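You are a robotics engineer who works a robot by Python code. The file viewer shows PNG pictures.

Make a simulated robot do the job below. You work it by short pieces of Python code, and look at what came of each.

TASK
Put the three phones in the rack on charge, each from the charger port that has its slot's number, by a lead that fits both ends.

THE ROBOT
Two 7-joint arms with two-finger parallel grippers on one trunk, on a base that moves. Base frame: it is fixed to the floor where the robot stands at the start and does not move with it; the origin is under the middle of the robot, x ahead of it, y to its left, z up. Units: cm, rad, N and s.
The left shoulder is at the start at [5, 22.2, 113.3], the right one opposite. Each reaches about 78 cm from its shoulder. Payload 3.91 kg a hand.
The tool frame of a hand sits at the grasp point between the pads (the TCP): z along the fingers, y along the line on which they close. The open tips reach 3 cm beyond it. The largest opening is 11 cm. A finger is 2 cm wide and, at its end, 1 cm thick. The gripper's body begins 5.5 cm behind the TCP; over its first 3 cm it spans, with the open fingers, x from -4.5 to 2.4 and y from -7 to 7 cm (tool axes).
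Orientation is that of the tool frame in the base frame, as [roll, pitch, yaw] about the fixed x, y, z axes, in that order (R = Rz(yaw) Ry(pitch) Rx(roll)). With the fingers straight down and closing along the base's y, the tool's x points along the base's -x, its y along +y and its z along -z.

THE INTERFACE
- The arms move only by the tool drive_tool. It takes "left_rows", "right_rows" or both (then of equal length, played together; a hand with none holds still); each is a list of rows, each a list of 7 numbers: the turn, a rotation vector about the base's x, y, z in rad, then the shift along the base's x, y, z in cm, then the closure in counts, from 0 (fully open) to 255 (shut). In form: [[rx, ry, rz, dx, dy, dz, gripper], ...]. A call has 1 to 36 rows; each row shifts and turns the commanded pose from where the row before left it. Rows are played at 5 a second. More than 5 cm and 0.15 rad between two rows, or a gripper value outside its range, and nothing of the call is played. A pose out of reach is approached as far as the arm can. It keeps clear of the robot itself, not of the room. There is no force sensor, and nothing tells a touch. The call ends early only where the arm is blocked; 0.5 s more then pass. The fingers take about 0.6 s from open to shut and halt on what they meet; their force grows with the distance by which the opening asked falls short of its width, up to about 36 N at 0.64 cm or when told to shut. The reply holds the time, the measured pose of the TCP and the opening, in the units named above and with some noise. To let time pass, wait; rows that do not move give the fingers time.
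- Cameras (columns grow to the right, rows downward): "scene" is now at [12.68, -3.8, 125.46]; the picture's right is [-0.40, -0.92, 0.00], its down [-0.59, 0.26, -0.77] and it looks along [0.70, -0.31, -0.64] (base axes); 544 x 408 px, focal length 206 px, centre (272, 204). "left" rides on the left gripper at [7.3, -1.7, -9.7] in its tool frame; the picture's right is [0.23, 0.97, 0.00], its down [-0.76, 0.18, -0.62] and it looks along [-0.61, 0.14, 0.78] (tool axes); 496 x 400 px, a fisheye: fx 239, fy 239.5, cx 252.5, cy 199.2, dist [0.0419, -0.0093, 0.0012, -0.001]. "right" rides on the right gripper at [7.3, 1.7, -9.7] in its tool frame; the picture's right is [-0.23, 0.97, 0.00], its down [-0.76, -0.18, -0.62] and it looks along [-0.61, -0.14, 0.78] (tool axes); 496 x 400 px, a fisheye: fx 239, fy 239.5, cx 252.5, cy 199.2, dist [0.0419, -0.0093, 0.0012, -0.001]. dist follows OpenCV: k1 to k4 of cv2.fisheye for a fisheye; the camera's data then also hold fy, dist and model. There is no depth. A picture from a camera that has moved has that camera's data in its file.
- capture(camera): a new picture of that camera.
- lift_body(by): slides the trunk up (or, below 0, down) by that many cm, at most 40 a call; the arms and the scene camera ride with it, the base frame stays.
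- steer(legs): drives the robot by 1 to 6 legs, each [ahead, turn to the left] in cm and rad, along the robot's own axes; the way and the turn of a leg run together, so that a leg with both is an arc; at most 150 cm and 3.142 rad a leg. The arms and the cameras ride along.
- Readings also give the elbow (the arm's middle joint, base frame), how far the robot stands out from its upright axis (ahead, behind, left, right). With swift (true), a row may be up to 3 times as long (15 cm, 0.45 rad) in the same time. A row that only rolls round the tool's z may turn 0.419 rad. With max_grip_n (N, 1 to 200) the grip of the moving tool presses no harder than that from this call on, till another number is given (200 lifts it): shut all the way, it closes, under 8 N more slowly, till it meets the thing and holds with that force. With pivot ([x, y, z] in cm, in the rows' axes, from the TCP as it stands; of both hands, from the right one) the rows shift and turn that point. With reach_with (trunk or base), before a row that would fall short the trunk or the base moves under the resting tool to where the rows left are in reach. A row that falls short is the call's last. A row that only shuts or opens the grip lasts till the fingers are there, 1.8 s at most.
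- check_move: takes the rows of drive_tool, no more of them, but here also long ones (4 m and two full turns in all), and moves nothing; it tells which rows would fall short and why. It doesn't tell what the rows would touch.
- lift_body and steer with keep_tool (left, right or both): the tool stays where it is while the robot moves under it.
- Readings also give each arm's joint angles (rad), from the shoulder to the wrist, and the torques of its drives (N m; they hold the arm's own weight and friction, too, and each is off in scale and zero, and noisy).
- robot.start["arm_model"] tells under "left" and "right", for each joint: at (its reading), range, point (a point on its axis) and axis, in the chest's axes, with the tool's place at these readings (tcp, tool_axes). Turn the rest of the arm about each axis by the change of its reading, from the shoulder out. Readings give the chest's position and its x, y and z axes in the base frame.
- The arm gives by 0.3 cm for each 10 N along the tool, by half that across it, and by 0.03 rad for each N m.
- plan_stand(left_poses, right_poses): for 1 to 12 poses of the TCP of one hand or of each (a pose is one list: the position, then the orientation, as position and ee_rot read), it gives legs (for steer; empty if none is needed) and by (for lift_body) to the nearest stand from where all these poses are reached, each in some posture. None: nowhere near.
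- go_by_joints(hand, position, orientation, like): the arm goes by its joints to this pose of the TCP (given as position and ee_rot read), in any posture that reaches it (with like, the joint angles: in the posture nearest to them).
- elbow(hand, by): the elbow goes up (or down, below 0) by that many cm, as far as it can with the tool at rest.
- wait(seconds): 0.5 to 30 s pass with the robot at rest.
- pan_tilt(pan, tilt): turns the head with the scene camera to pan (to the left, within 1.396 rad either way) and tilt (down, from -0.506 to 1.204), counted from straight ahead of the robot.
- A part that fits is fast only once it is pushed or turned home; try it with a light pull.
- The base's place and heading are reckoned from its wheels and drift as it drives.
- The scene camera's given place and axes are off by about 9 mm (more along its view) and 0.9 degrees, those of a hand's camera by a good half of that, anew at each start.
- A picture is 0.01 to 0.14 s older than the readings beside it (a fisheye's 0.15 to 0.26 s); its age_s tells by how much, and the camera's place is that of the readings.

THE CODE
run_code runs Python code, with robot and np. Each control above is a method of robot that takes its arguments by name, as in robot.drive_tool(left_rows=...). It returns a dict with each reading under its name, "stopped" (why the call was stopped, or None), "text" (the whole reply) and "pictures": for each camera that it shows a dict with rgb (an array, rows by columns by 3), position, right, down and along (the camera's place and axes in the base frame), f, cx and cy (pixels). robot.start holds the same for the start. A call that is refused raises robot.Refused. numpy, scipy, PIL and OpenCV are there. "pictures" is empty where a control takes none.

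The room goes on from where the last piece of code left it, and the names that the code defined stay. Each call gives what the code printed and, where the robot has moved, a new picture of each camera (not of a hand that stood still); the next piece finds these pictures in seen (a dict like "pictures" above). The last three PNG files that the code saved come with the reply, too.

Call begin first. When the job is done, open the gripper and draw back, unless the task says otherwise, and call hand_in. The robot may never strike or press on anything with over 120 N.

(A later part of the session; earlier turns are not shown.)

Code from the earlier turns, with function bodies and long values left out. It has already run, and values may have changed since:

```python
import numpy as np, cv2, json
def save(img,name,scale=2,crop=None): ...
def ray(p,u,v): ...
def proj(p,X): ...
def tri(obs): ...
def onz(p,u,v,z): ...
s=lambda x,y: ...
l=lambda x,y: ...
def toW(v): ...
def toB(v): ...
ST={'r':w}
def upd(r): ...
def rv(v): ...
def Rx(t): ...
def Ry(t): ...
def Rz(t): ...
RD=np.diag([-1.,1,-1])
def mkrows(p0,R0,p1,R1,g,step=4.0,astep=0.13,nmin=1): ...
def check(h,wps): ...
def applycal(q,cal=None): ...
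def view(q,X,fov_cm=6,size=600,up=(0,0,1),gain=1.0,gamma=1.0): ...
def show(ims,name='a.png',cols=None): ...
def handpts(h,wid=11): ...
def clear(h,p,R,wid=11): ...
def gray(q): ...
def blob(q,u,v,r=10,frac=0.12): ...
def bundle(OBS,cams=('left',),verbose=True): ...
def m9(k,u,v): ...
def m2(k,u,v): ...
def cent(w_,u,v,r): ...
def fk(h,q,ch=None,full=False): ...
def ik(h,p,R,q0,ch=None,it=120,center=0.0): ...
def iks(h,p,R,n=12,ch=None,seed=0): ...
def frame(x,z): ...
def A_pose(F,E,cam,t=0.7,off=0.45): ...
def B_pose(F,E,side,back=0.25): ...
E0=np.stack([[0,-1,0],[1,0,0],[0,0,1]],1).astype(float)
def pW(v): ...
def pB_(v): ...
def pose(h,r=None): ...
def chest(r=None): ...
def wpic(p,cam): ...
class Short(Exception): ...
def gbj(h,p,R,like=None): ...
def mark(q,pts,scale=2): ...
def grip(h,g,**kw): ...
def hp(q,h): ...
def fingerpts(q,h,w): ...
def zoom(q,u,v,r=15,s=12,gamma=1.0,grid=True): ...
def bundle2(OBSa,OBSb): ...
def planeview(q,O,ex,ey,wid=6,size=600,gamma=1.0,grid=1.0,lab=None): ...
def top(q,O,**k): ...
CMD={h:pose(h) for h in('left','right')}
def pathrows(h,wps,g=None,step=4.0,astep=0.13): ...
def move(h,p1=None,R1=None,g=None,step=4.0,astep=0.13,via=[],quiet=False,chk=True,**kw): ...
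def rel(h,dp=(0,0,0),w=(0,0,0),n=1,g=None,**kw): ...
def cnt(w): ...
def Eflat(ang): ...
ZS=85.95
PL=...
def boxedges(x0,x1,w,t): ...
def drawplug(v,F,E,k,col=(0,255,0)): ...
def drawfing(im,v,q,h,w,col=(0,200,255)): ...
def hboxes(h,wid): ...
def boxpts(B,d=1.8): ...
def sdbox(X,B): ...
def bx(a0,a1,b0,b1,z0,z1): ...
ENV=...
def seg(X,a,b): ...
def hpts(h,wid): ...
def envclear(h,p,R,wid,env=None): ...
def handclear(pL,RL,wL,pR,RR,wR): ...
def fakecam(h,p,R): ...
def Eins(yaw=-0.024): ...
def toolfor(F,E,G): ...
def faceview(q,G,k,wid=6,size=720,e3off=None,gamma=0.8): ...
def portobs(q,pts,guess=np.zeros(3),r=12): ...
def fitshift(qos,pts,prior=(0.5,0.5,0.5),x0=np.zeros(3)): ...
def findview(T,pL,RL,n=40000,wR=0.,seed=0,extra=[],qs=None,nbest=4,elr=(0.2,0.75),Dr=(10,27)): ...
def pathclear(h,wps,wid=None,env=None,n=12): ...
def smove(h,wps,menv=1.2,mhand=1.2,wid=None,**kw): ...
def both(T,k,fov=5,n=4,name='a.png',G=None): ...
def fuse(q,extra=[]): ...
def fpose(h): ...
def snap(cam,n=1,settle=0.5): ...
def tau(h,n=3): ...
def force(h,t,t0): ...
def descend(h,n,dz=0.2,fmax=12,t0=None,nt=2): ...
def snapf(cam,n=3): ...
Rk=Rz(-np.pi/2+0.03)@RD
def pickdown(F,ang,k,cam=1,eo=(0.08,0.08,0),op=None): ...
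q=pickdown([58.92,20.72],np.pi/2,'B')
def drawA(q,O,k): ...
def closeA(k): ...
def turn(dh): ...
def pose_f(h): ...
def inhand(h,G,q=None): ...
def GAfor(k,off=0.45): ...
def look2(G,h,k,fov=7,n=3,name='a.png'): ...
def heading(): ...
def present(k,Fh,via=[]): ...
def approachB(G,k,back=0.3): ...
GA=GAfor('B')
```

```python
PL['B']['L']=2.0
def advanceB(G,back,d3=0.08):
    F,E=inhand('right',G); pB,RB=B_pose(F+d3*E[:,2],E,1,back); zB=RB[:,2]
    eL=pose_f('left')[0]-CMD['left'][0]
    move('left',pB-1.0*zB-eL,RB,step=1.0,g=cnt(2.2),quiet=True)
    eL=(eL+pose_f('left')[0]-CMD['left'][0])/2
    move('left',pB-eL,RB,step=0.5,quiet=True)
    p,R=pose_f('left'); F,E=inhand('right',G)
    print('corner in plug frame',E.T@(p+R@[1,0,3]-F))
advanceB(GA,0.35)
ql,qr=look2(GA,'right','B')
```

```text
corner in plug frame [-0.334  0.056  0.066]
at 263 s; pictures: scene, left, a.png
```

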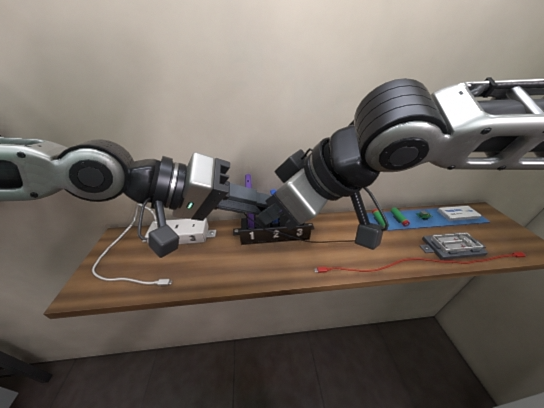

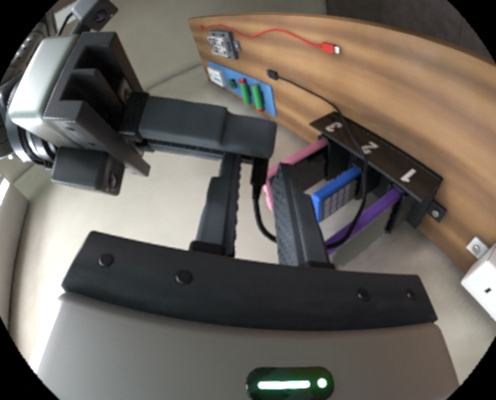

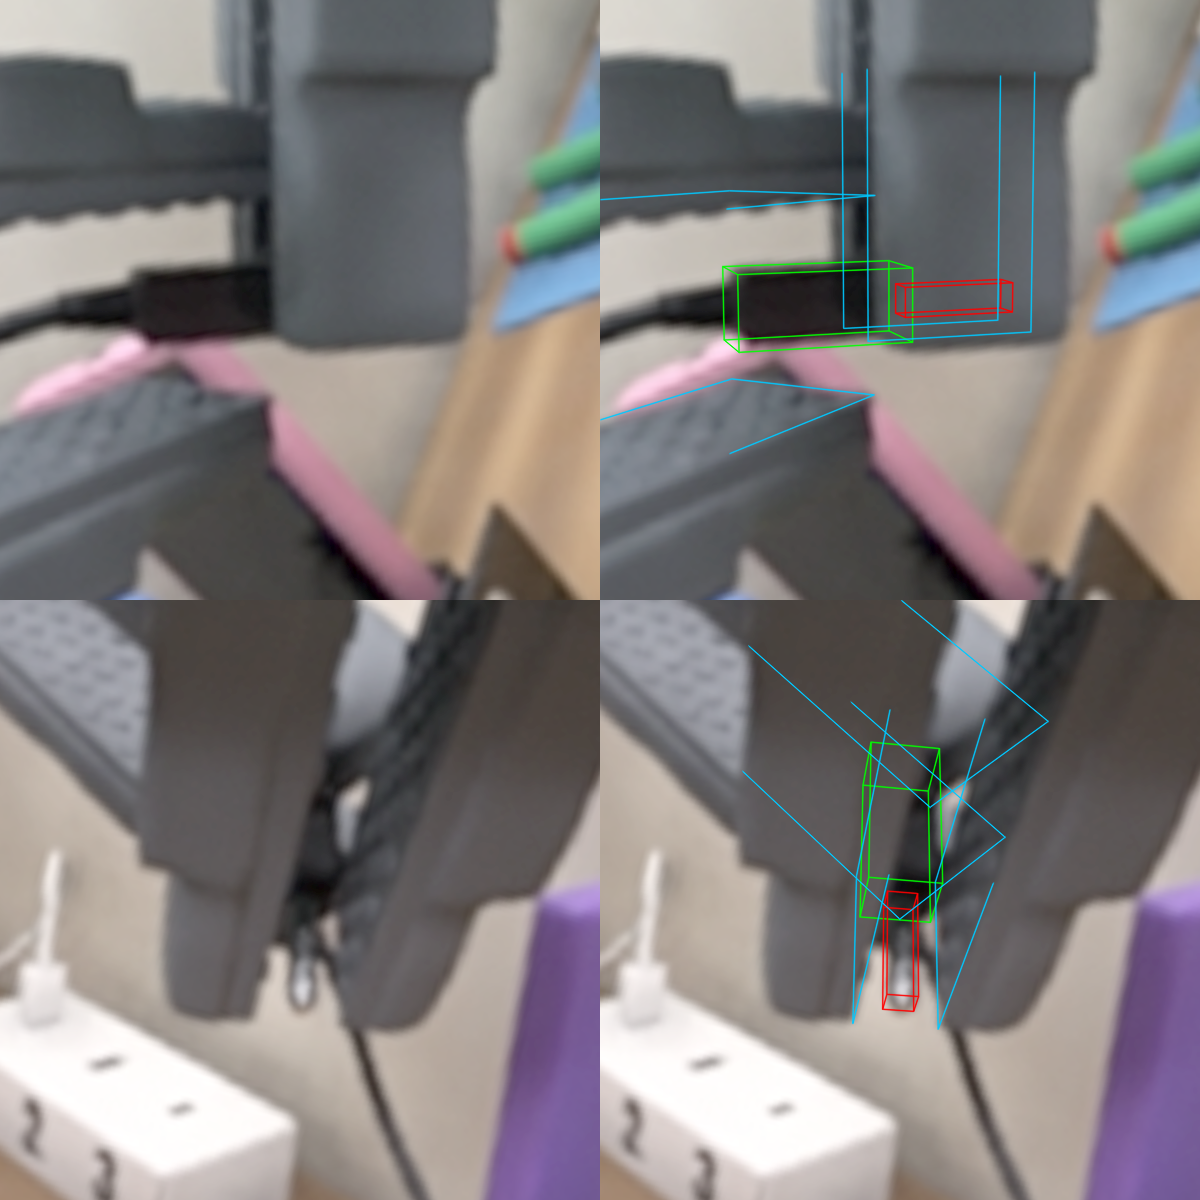

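```python
def takeover(G,k):
    grip('left',cnt(PL[k]['t']+0.45)); grip('left',255,max_grip_n=200); upd(robot.wait(seconds=0.6))
    print('widths',ST['r']['left_gripper_width'],ST['r']['right_gripper_width'])
    assert abs(ST['r']['left_gripper_width']-PL[k]['t'])<0.25
    p,R=pose_f('left'); F,E=inhand('right',G); g0=R.T@(F-p); g0[1]=0
    grip('right',cnt(3.0),max_grip_n=200)
    pA,RA=CMD['right']
    move('right',pA-2.0*RA[:,2]+2.0*RA[:,0],step=1.0,quiet=True)
    grip('right',cnt(8))
    return (g0,frame([1,0,1],[0,-1,0]))
def sideview(q,G,k,wid=6,size=720,gamma=0.65):
    "left camera, rectified on the plug's near narrow side: right = -e3, down = e1"
    F,E=inhand('left',G,q); O=F-PL[k]['tw']/2*E[:,1]
    im=planeview(q,O,E[:,2],-E[:,0],wid,size,gamma,1.0); return im
def measureB(G,k):
    ql=snap('left',4); qr=snap('right',4,0); qr['left']=pose_f('left')
    show([faceview(qr,G,k,gamma=0.55),sideview(ql,G,k)]); print(G[0],ST['r']['left_gripper_width']); return ql,qr
GB=takeover(GA,'B'); ql,qr=measureB(GB,'B')
```

```text
widths 0.79 0.81
[1.237 0.    3.162] 0.79
at 268 s; pictures: scene, right, left, a.png
```

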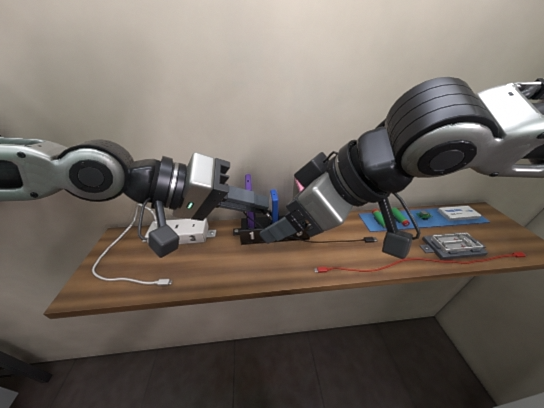

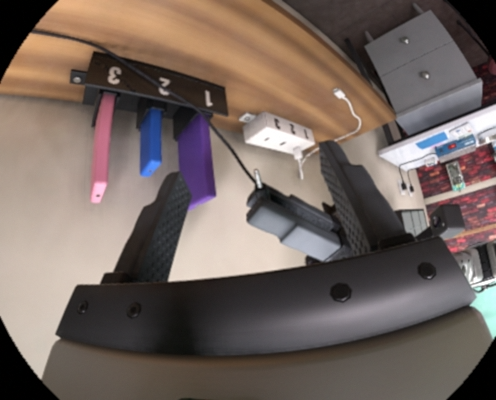

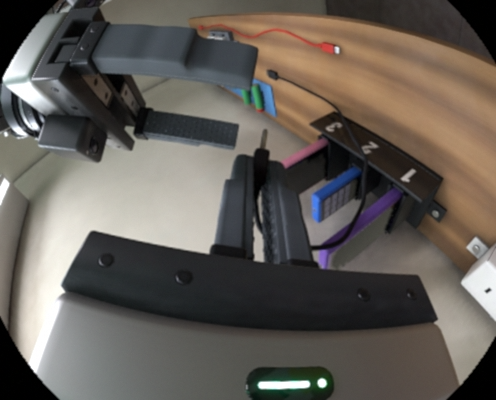

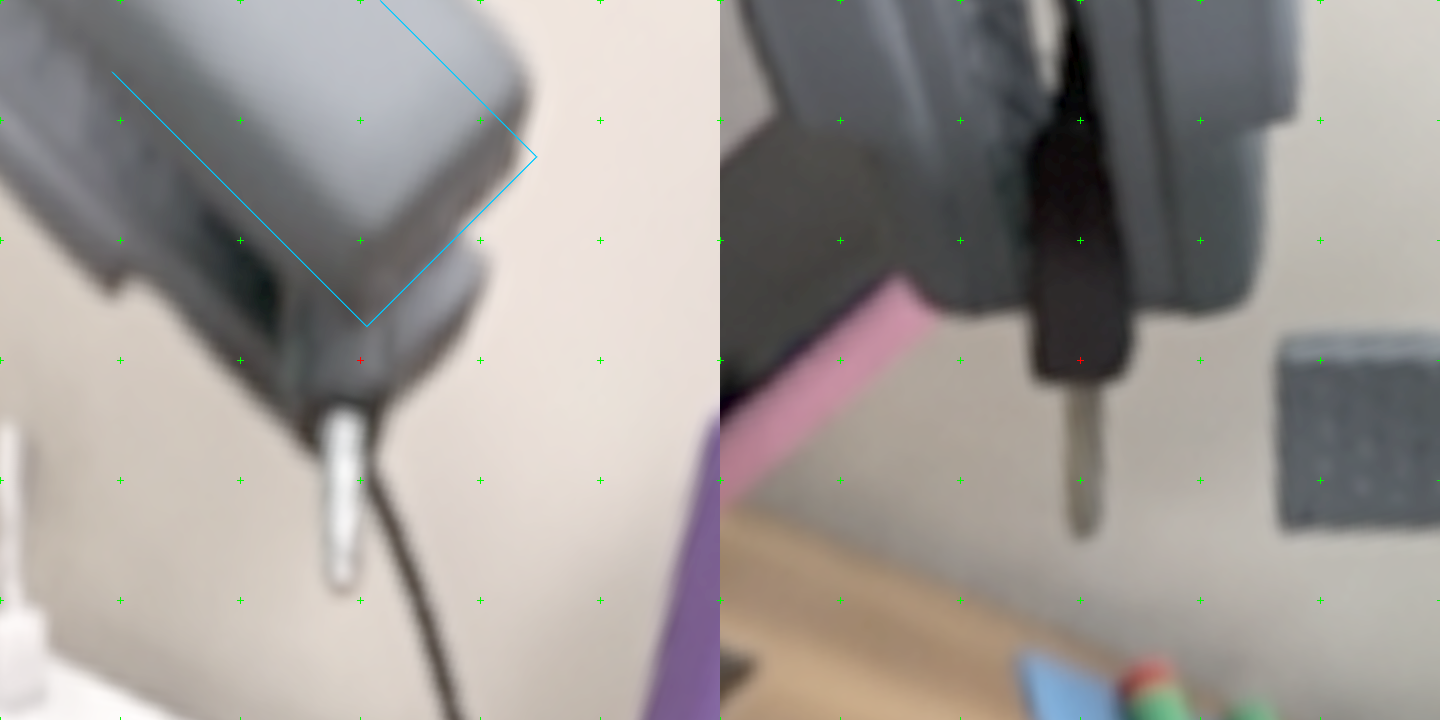

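```python
GB=(GB[0]+0.15*GB[1][:,0]-0.05*GB[1][:,1]+0.02*GB[1][:,2],GB[1]); PL['B'].update(tl=1.35,tw=0.3,tt=0.3)
P_={1:np.array([65.4,10.85,101.55]),2:np.array([65.27,4.75,97.45]),3:np.array([65.15,-1.3,101.0])}
pA,RA=CMD['right']
move('right',pA-3*RA[:,2]+4*RA[:,0],step=2.0,quiet=True)
smove('right',[([52,-14,108],Rz(0.7)@Ry(-0.4)@RD)])
Ep=Eins(-0.012)
smove('left',[toolfor([56,6,106],Ep,GB),toolfor(P_[2]+[-1,0,8],Ep,GB)],step=2,wid=0.8)
q1=snap('left',3)
pL,RL=toolfor(P_[2]+[0,0,1.6],Ep,GB); print(envclear('left',pL,RL,0.8))
show([mark(q1,list(P_.values()),2)])
vs2=findview(P_[2],pL,RL,wR=11.,nbest=5); vs=findview(P_[2],pL,RL,wR=0.,nbest=5)
```

```text
right at [ 51.961 -14.198 108.15 ] err [-0.039 -0.198  0.15 ] aerr [ 0.001  0.001 -0.002] w 7.91 q [ 1.99  1.08 -1.67  1.92  1.83 -1.36  0.05]
left at [ 63.055   4.749 108.77 ] err [ 0.096 -0.036  0.059] aerr [-0.     0.    -0.004] w 0.79 q [ 2.35 -0.03 -2.21  1.56  1.57 -1.    1.66]
1.8468364321115018
score 24.4 az 0.97 el 0.57 D 19.1 uv 303 38 [ 65.937  -7.275 101.997] z [ 0.411  0.586 -0.698] x [-0.9    0.385 -0.207] [ 1.27  0.73 -1.04  1.46  1.64 -1.13  0.82]
score 27.0 az 0.89 el 0.29 D 20.2 uv 295 43 [ 63.843  -8.354 100.225] z [ 0.569  0.691 -0.446] x [-0.822  0.464 -0.33 ] [ 0.94  0.87 -0.85  1.67  1.68 -0.79  0.67]
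score 27.6 az 1.01 el 0.61 D 22.1 uv 232 70 [ 64.637  -7.447 103.683] z [ 0.362  0.801 -0.477] x [-0.883  0.459  0.101] [ 1.01  0.67 -0.66  1.43  1.78 -1.2   0.89]
score 27.7 az 1.02 el 0.56 D 22.5 uv 343 70 [ 63.325  -9.881 101.476] z [ 0.196  0.583 -0.789] x [-0.948  0.318 -0.   ] [ 1.35  0.74 -1.1   1.34  1.81 -1.37  0.77]
score 24.0 az 0.88 el 0.44 D 18.3 uv 126 44 [ 66.05   -6.816 104.263] z [0.71  0.704 0.018] x [-0.702  0.71  -0.065] [ 0.57  0.54 -0.34  1.67  1.63 -0.65  0.71]
score 24.1 az 0.89 el 0.32 D 18.3 uv 139 55 [ 65.56   -7.25  101.694] z [0.703 0.704 0.097] x [-0.711  0.695  0.107] [ 0.45  0.36 -0.15  1.62  1.66 -0.77  0.65]
score 24.4 az 0.97 el 0.57 D 19.1 uv 303 38 [ 65.937  -7.275 101.997] z [ 0.411  0.586 -0.698] x [-0.9    0.385 -0.207] [ 1.27  0.73 -1.04  1.46  1.64 -1.13  0.82]
score 24.6 az 0.89 el 0.52 D 18.4 uv 140 84 [ 65.982  -3.97  105.273] z [ 0.527  0.846 -0.077] x [-0.847  0.515 -0.134] [ 0.71  0.44 -0.31  1.53  1.69 -0.98  0.57]
score 24.6 az 0.97 el 0.55 D 19.4 uv 314 48 [ 65.273  -7.549 101.192] z [ 0.363  0.597 -0.715] x [-0.912  0.384 -0.142] [ 1.26  0.73 -1.03  1.44  1.67 -1.18  0.83]
at 275 s; pictures: scene, right, left, a.png
```

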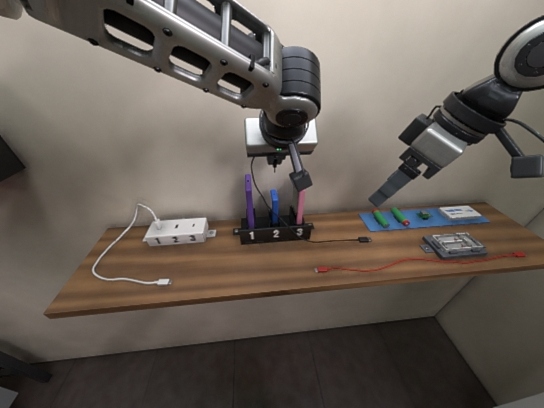

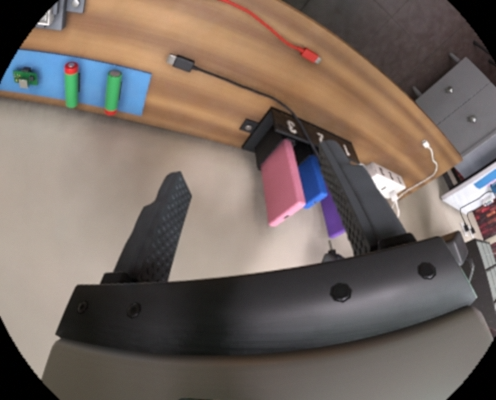

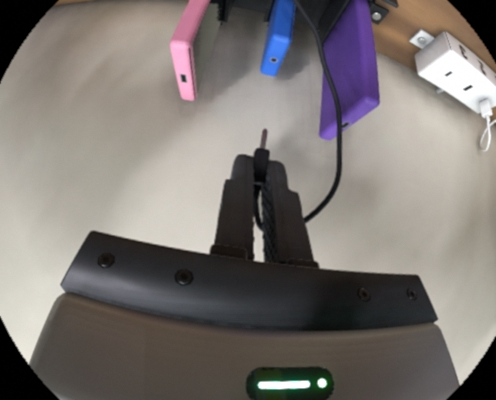

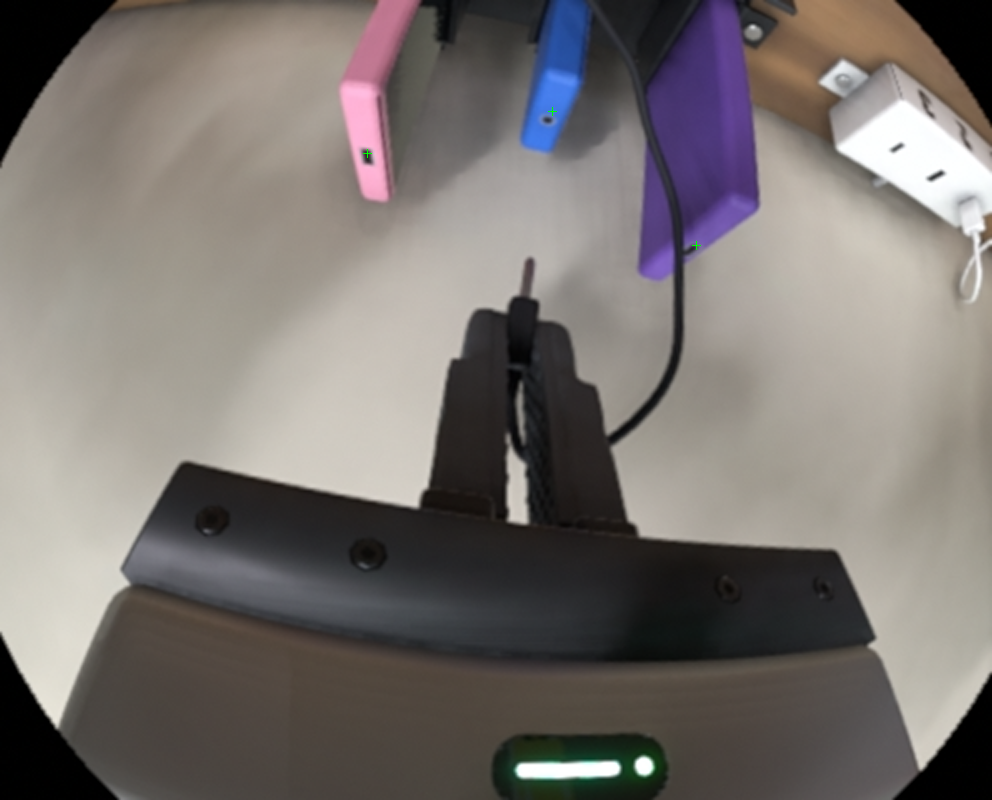

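```python
pV,RV,_=vs2[0]; pV=pV+[-0.8,-0.8,0.5]
wps=[(pV+[-7,-5,3],RV),(pV,RV)]
print(pathclear('right',wps,11))
smove('right',wps,wid=11,g=0,step=2.5)
pL,RL=toolfor(P_[2]+[0.2,-0.1,3.5],Ep,GB)
smove('left',[(pL,RL)],step=1.0)
def both(T,k,fov=5,n=4,name='a.png',G=None,dz=0.7,gamma=0.8):
    ql=snap('left',n); qr=snap('right',n,0); out=[]; vv=[]
    F,E=inhand('left',G or GB,ql)
    for q in(ql,qr):
        v=view(q,T+[0,0,dz],fov,600,gamma=gamma); vv.append(v); out+=[v,drawplug(v,F,E,k)]
        u=proj(v,T); cv2.drawMarker(out[-1],(int(u[0]),int(u[1])),(0,255,255),cv2.MARKER_CROSS,12,1)
    show(out,name,cols=2); VV[:]=vv; print('F',F,'tip',F+PL[k]['tl']*E[:,0],'e1',E[:,0],'e2',E[:,1]); return ql,qr
VV=[]
ql,qr=both(P_[2],'B',fov=7,dz=1.5)
```

```text
(np.float64(2.66), np.float64(4.3))
right at [ 65.361  -8.117 102.61 ] err [ 0.224 -0.042  0.113] aerr [-0.001  0.001  0.006] w 10.99 q [ 1.72  0.82 -1.71  1.48  2.07 -0.84  0.7 ]
left at [ 64.142   4.693 104.28 ] err [-0.018  0.008  0.069] aerr [-0.     0.    -0.002] w 0.79 q [ 2.23 -0.04 -2.23  1.55  1.44 -0.98  1.74]
F [ 65.421   4.67  100.987] tip [65.422  4.67  99.637] e1 [ 0.  0. -1.] e2 [ 1.    -0.016  0.   ]
at 280 s; pictures: scene, right, left, a.png
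```

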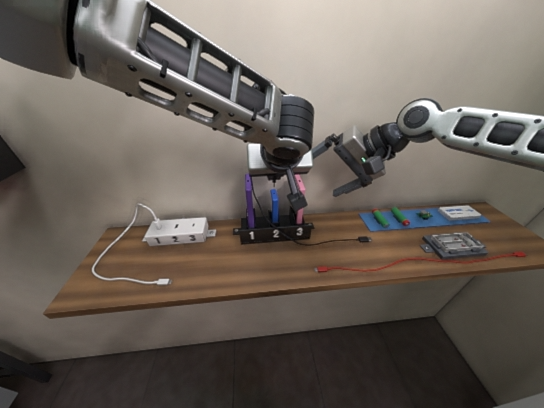

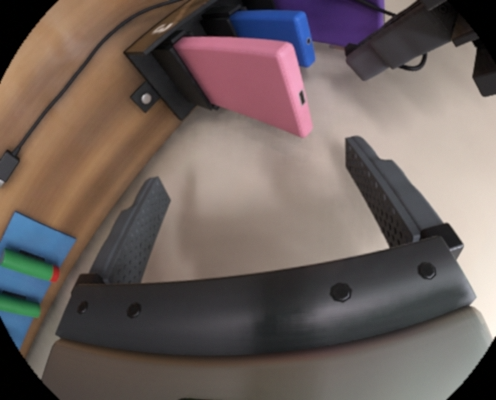

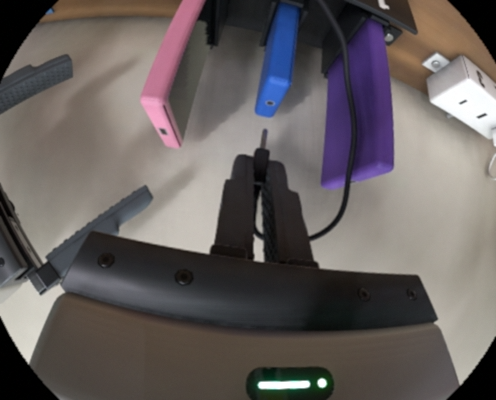

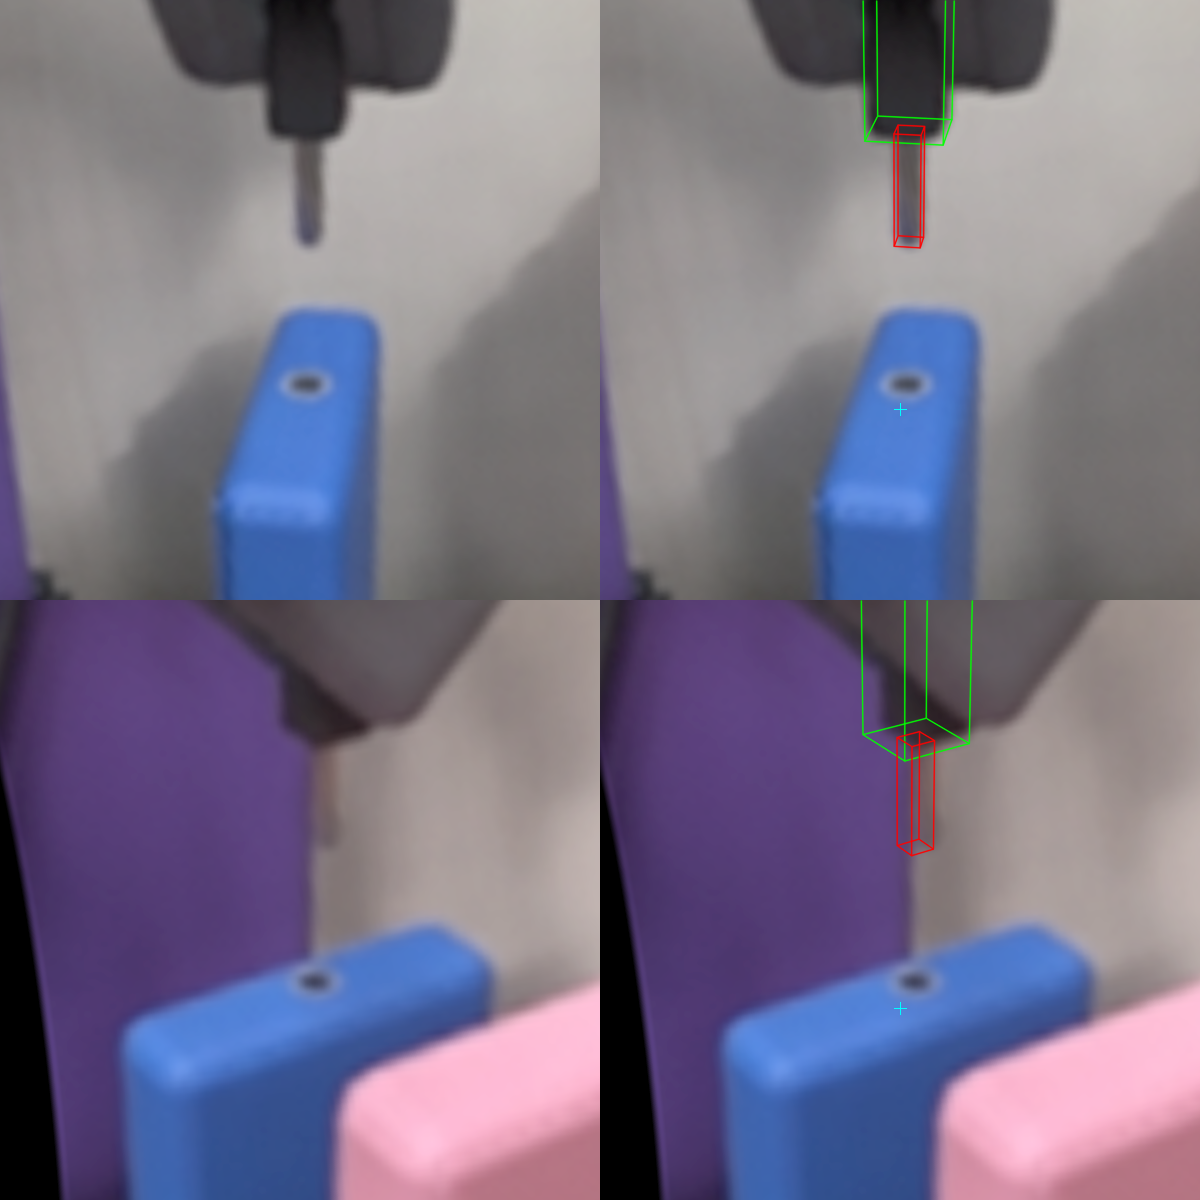

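```python
def relpos(tl,tr,pl,pr):
    a=tri([(VV[0],*tl),(VV[1],tr[0],tr[1]-600)]); b=tri([(VV[0],*pl),(VV[1],pr[0],pr[1]-600)])
    print('tip',a,'port',b,'port-tip',b[0]-a[0]); return b[0]-a[0],b[0]
d,T=relpos((308,246),(327,850),(306,384),(315,982))
P_[2]=T
rel('left',d+[0,0,0.4],n=4)
ql,qr=both(P_[2],'B',fov=5,dz=0.7)
```

```text
tip (array([65.614,  4.705, 99.507]), [0.02, 0.02]) port (array([65.452,  4.708, 97.747]), [0.03, 0.03]) port-tip [-0.162  0.003 -1.76 ]
F [65.25   4.577 99.705] tip [65.25   4.577 98.355] e1 [-0. -0. -1.] e2 [ 1.    -0.016 -0.   ]
at 282 s; pictures: scene, left, a.png
```

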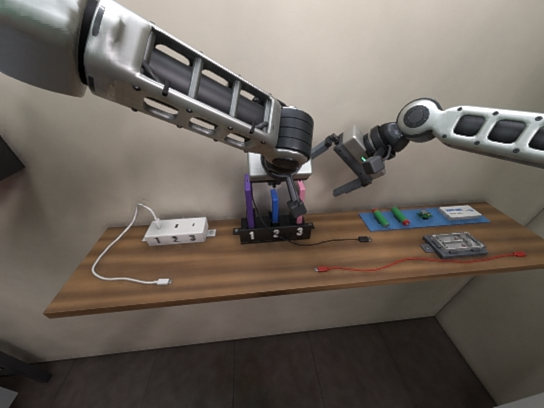

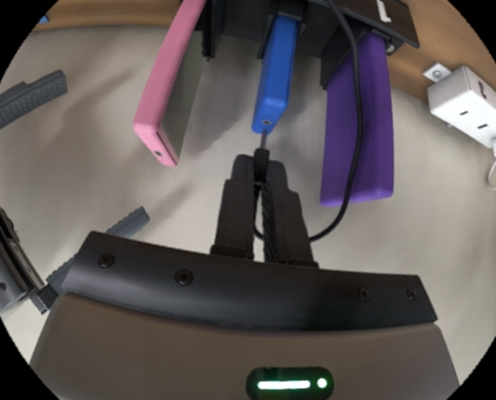

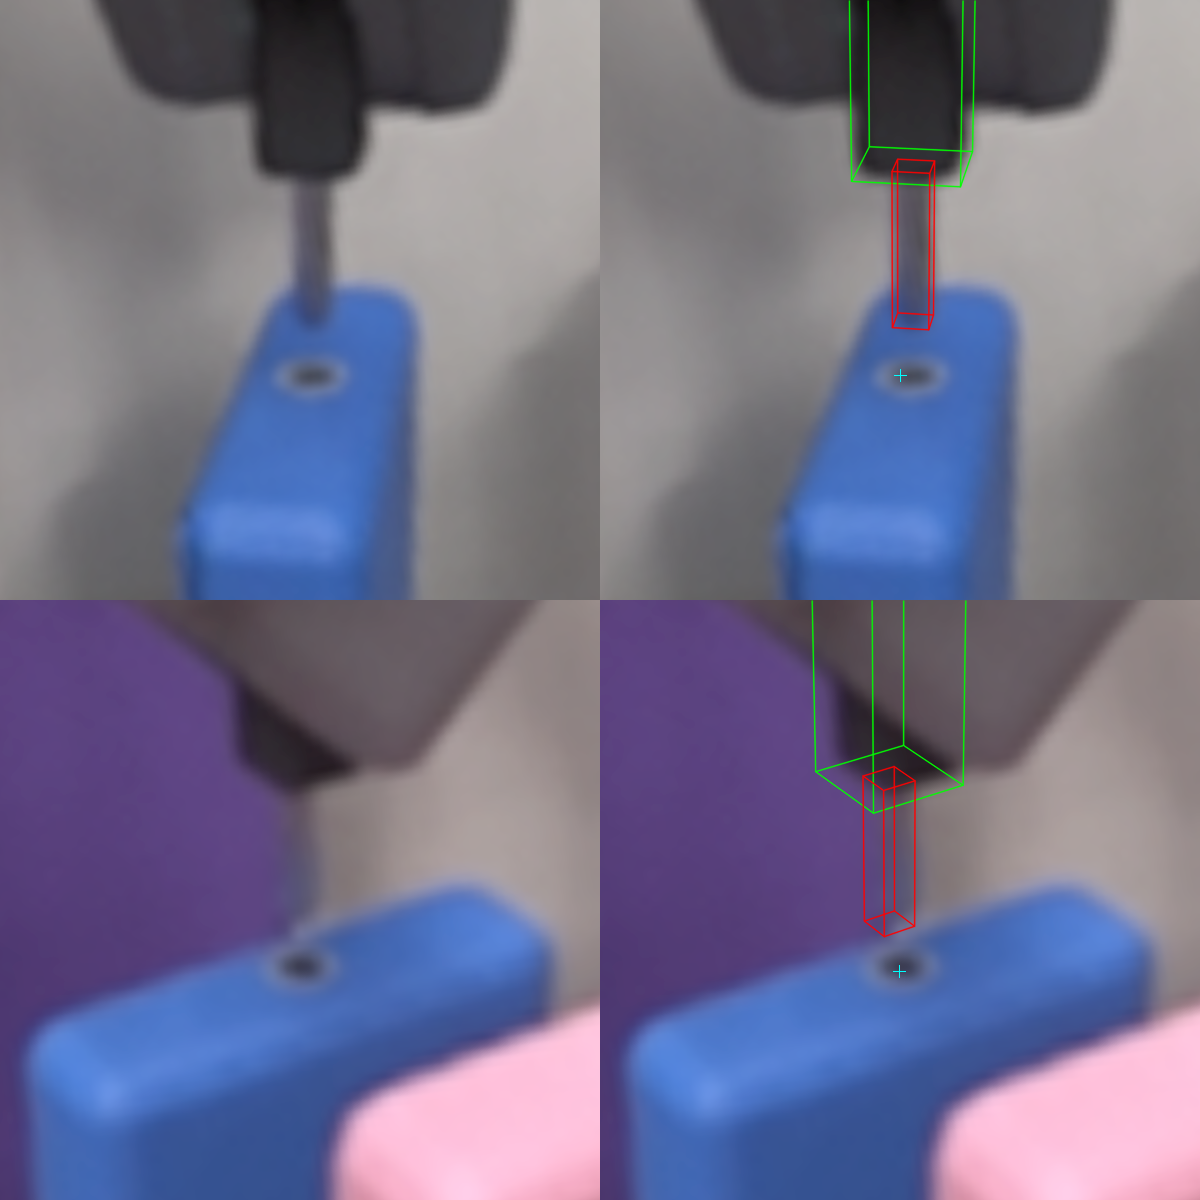

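```python
def descend(h,n,dz=0.2,fmax=12,t0=None,nt=2):
    t0=tau(h) if t0 is None else t0
    for k in range(n):
        rel(h,(0,0,-dz)); f=force(h,tau(h,nt),t0); p=pose_f(h)[0]
        print('cmd z %.2f'%CMD[h][0][2],'meas',p,'F_z %.2f'%inhand('left',GB)[0][2],'force',np.round(f,1))
        if f[2]>fmax: break
    return t0
t0=descend('left',6,0.2,6)
ql,qr=both(P_[2],'B',fov=5,dz=0.7)
```

```text
cmd z 102.65 meas [ 63.988   4.664 102.799] F_z 99.54 force [-0.1  0.2  0.3]
cmd z 102.45 meas [ 64.022   4.665 102.593] F_z 99.33 force [0.1 0.1 0.2]
cmd z 102.25 meas [ 64.139   4.65  102.335] F_z 99.07 force [-0.1  0.1  0.4]
cmd z 102.05 meas [ 64.059   4.672 102.216] F_z 98.95 force [ 0.1 -0.   1.2]
cmd z 101.85 meas [ 64.091   4.654 102.125] F_z 98.86 force [-1.   0.3  2.8]
cmd z 101.65 meas [ 64.04    4.63  102.038] F_z 98.78 force [-0.8  0.1  3.9]
F [65.287  4.619 98.722] tip [65.289  4.62  97.372] e1 [ 0.002  0.    -1.   ] e2 [ 1.    -0.014  0.002]
at 289 s; pictures: scene, left, a.png
```

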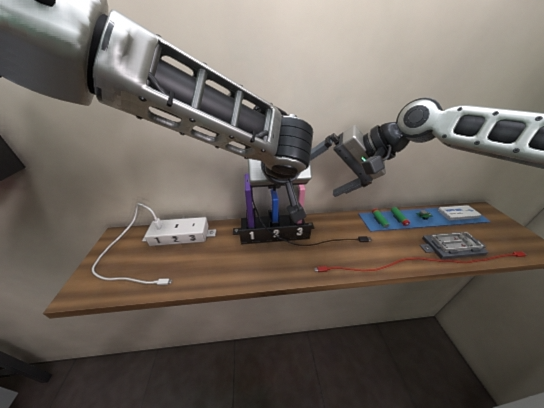

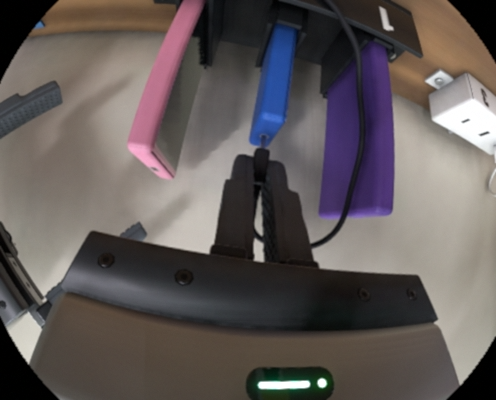

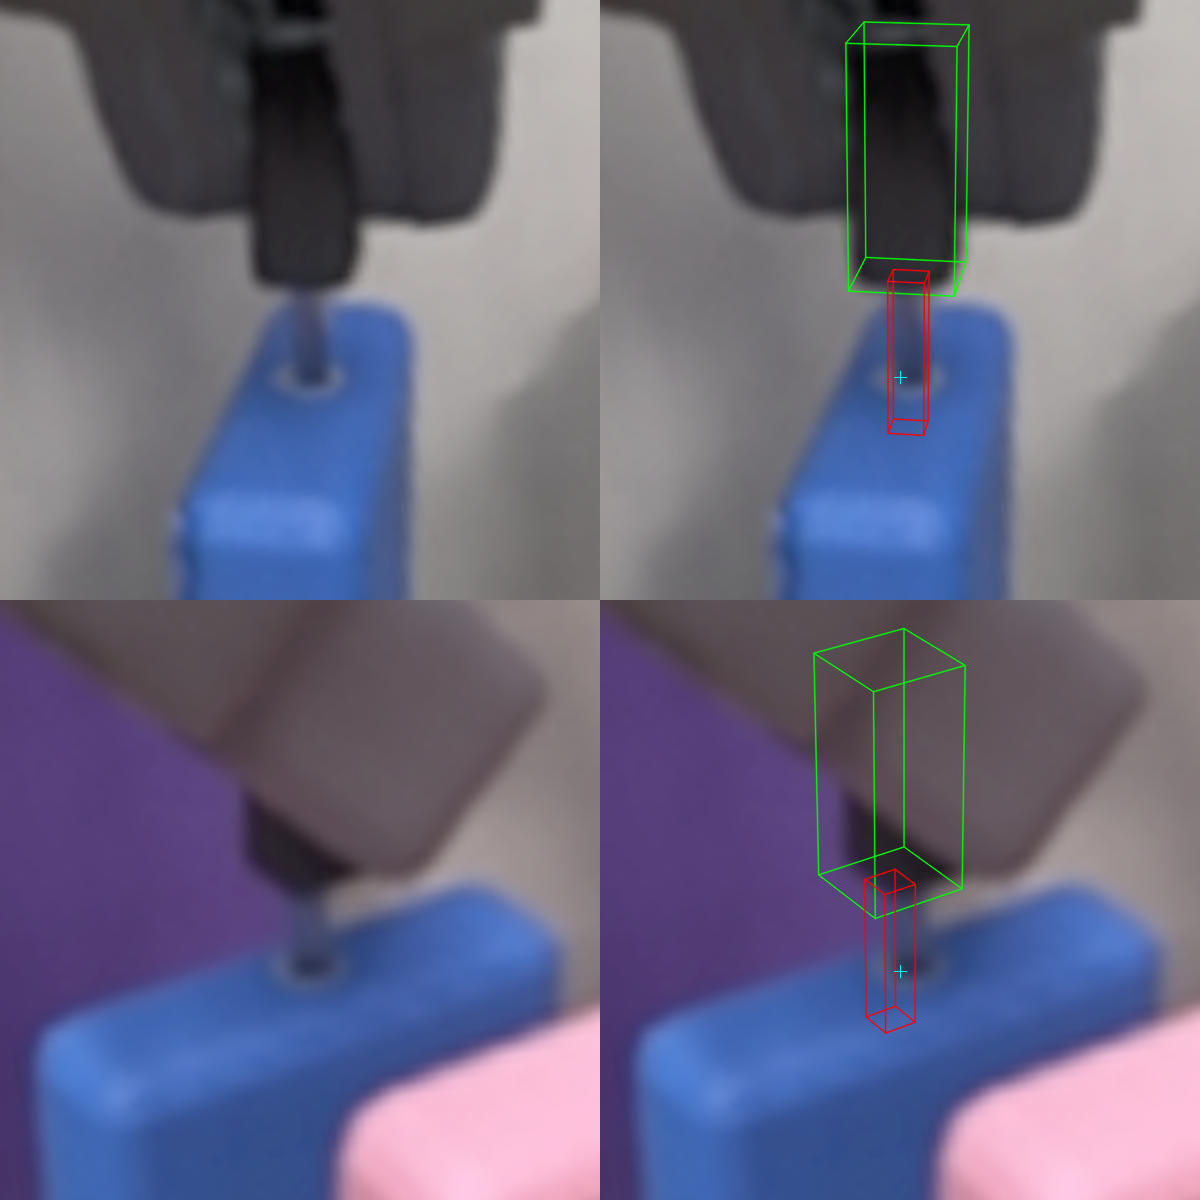

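```python
rel('left',(-0.06,0,0))
descend('left',8,0.2,14,t0)
ql,qr=both(P_[2],'B',fov=5,dz=0.7)
```

```text
cmd z 101.45 meas [ 63.978   4.671 101.769] F_z 98.51 force [-0.6  0.2  3.9]
cmd z 101.25 meas [ 64.017   4.723 101.693] F_z 98.44 force [-0.1  0.1  5.6]
cmd z 101.05 meas [ 64.      4.698 101.663] F_z 98.41 force [-0.5  0.2  7.3]
cmd z 100.85 meas [ 63.96    4.573 101.464] F_z 98.22 force [-0.7  0.5  9. ]
cmd z 100.65 meas [ 63.898   4.673 101.154] F_z 97.91 force [0.9 0.3 7.8]
cmd z 100.45 meas [ 63.988   4.646 101.106] F_z 97.86 force [0.1 0.4 7.8]
cmd z 100.25 meas [ 63.995   4.694 101.069] F_z 97.82 force [-0.7  0.7 11.1]
cmd z 100.05 meas [ 63.979   4.65  101.089] F_z 97.85 force [-1.   0.9 14.2]
F [65.365  4.566 97.892] tip [65.386  4.564 96.542] e1 [ 0.016 -0.002 -1.   ] e2 [ 1.    -0.012  0.016]
at 298 s; pictures: scene, left, a.png
```

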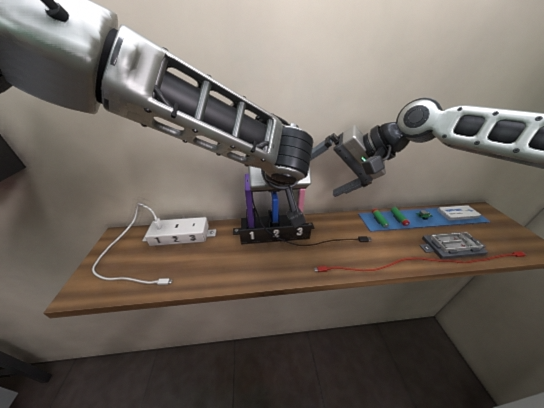

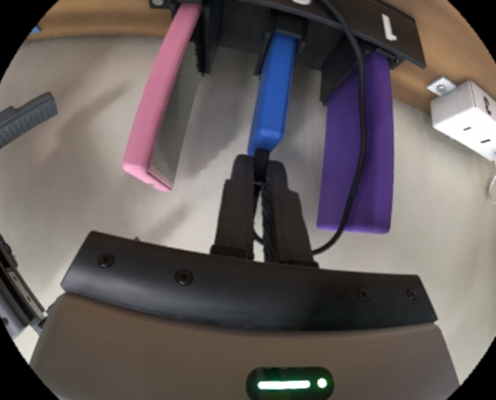

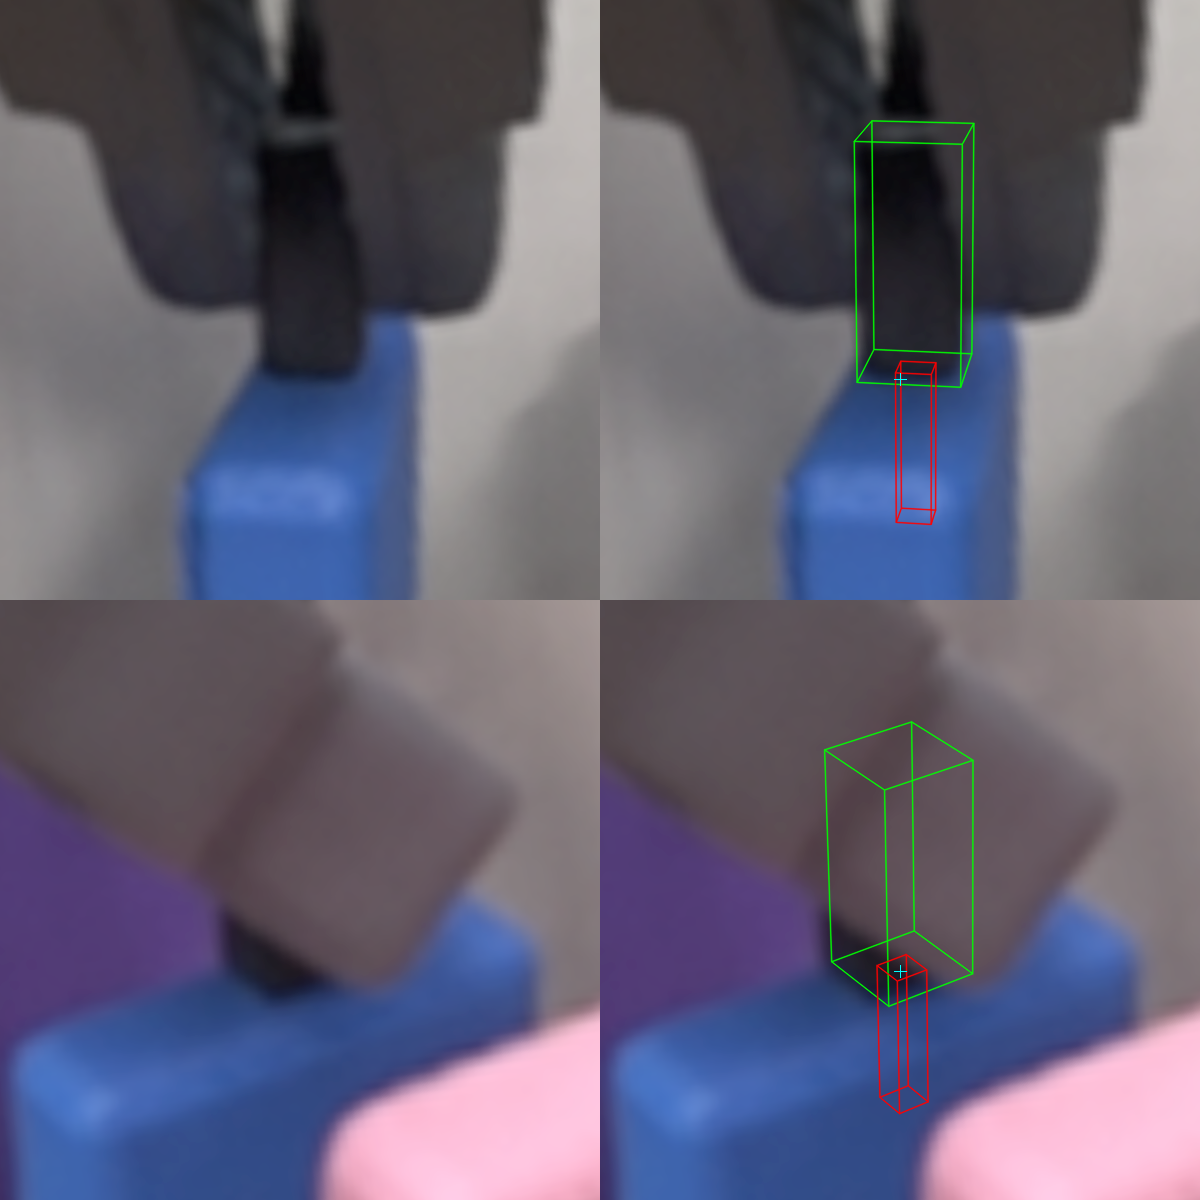

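```python
def release(t0,zhome,k,back=7):
    rel('left',(0.04,0,zhome-0.25-CMD['left'][0][2]),n=2); print('force',force('left',tau('left'),t0),pose_f('left')[0])
    grip('left',cnt(PL[k]['t']+0.6)); grip('left',cnt(2.2))
    pL,RL=CMD['left']; move('left',pL-back*RL[:,2],step=1.2)
release(t0,101.08,'B')
ql,qr=both(P_[2],'B',G=(GB[0]+[0,0,7],GB[1]))
```

```text
force [-0.661 -0.124  2.052] [ 63.976   4.568 101.031]
left at [ 59.      4.758 105.75 ] err [-0.028  0.01  -0.03 ] aerr [ 0.003 -0.002 -0.   ] w 2.17 q [ 2.29  0.   -2.12  1.72  1.42 -1.1   1.84]
F [65.315  4.674 97.576] tip [65.312  4.676 96.226] e1 [-0.002  0.001 -1.   ] e2 [ 1.    -0.013 -0.002]
at 303 s; pictures: scene, left, a.png
```

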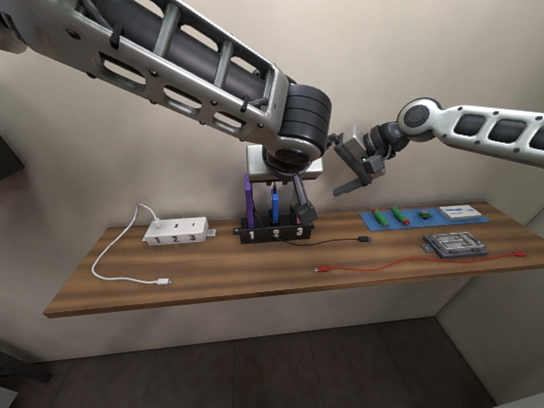

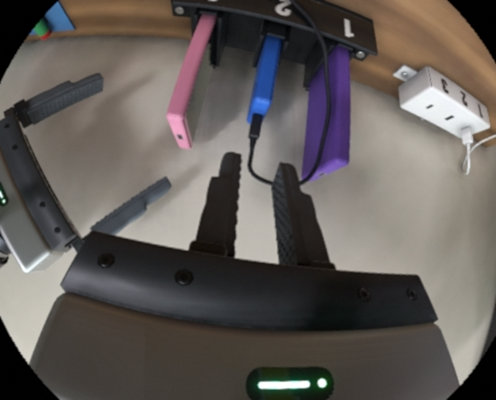

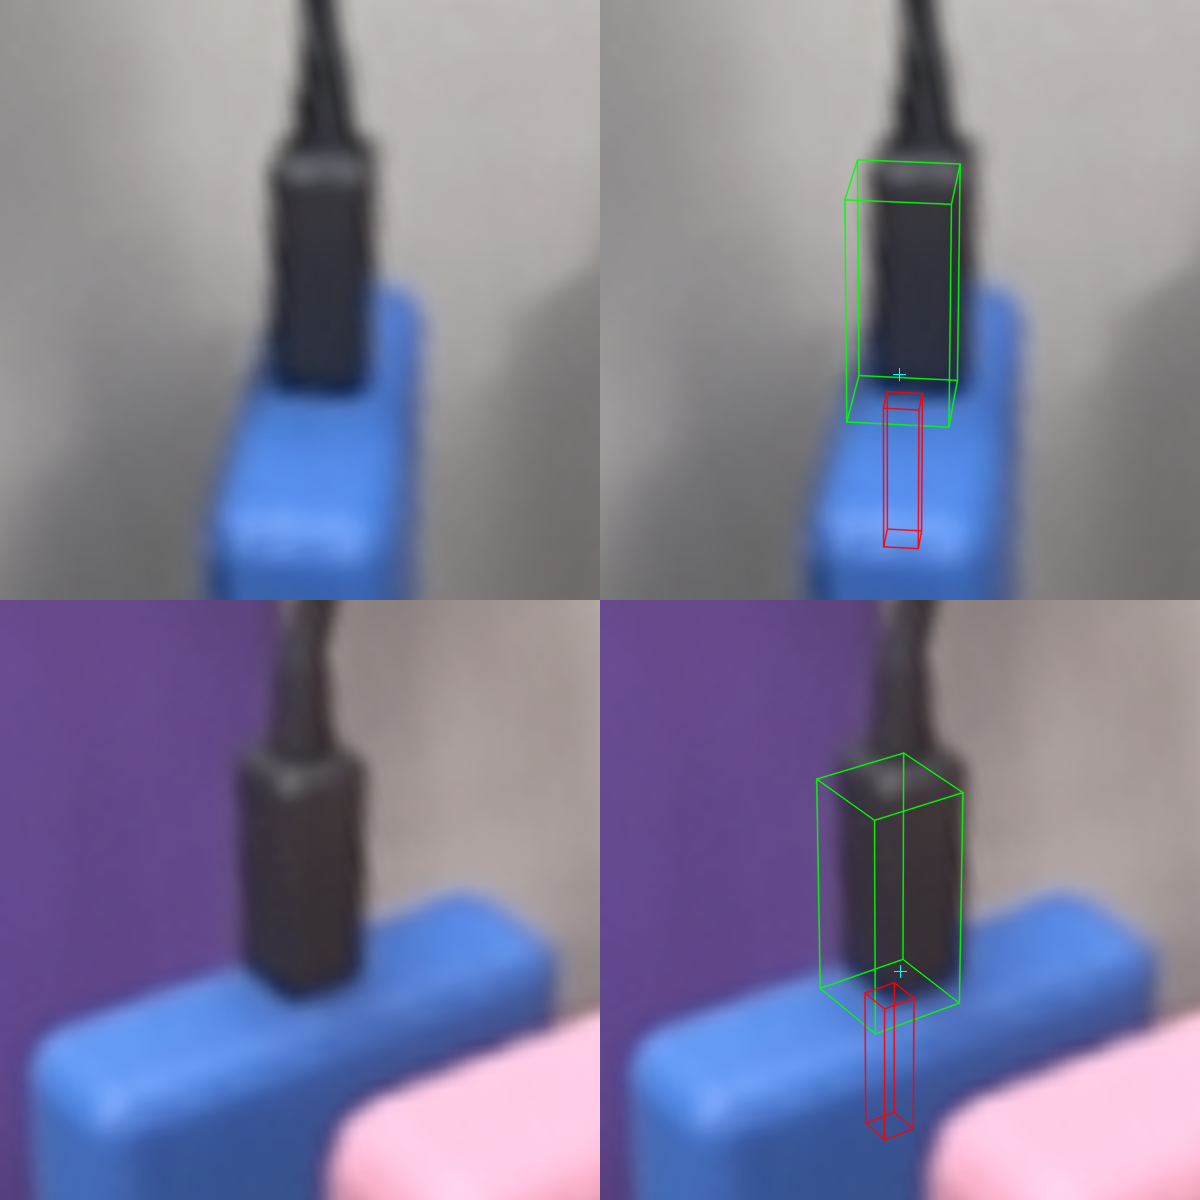

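```python
ENV.append(bx(63.5,67.5,3.5,12,97,105))   # black plug and its loop
ENV.append(bx(63,68,32,45,86,98))         # white plug and its loop
pL,RL=CMD['left']
move('left',[50,30,112],Ry(-0.5)@RD,via=[(pL+[-5,5,3],RL)])
smove('right',[(pV+[-9,-5,2],RV),([50,-10,104],RD),([50,-3,99],Rk),([50.7,-2.6,92],Rk)],g=cnt(2.6),menv=1.0)
q=snap('right',4)
show([top(q,[50.7,-3.5,86.6],gamma=0.7)])
```

```text
left at [ 49.951  29.971 111.95 ] err [-0.049 -0.029 -0.05 ] aerr [-0.001  0.002 -0.006] w 2.17 q [ 2.6   0.98 -2.09  2.26  1.74 -1.39  1.28]
right at [50.846 -2.578 92.13 ] err [0.146 0.022 0.13 ] aerr [-0.005 -0.001 -0.002] w 2.56 q [ 1.94  0.49 -2.1   1.82  1.82 -1.17  2.63]
at 311 s; pictures: scene, right, left, a.png
```

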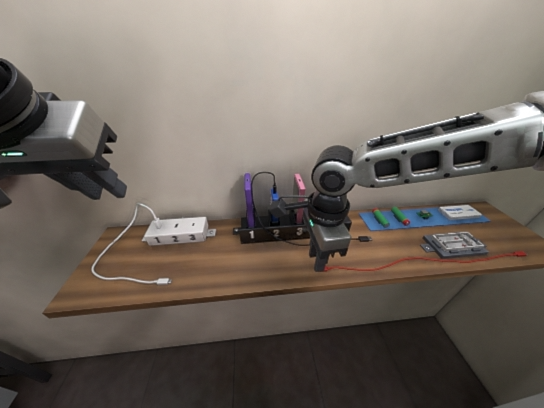

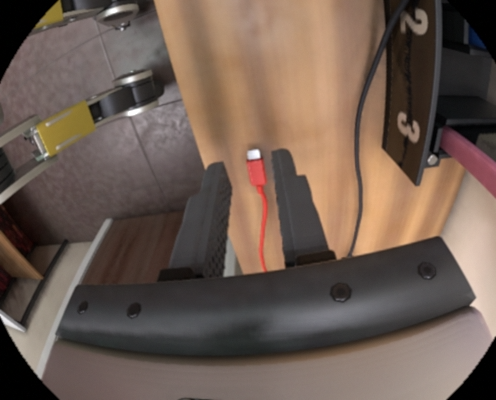

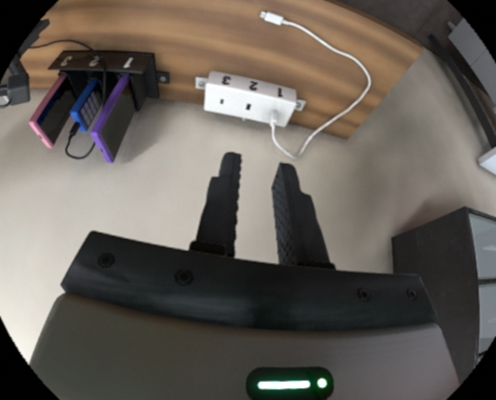

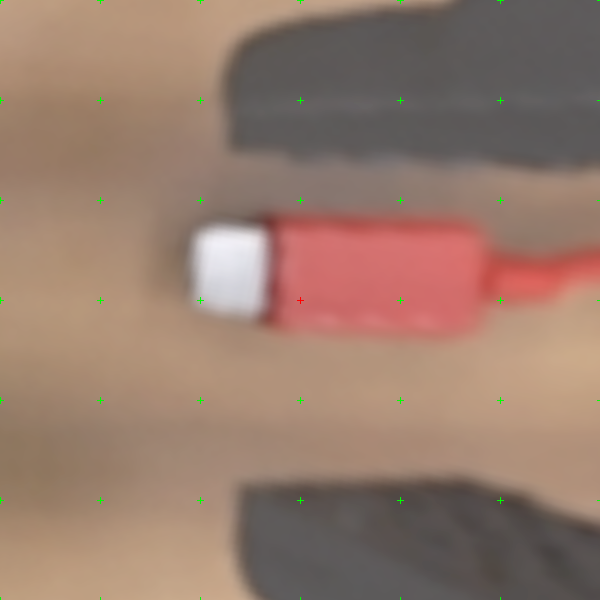

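```python
q=pickdown([50.96,-3.23],np.pi/2-0.03,'C',eo=(0.06,0.0,0))
show([drawA(q,[50.96,-3.23,86.6],'C')])
```

```text
89.28 [50.824 -2.823 89.302] [ 0.   0.2 -0.5]
89.18 [50.914 -2.807 89.311] [ 0.5  0.5 -1.6]
89.08 [50.948 -2.846 89.169] [ 0.1 -0.2 -0.1]
88.98 [50.925 -2.857 89.032] [ 0.  -0.2 -0.4]
88.88 [50.912 -2.853 88.984] [ 0.3 -0.   1.2]
88.78 [50.879 -2.848 88.951] [-0.4 -0.6  4.8]
at 319 s; pictures: scene, right, a.png
```

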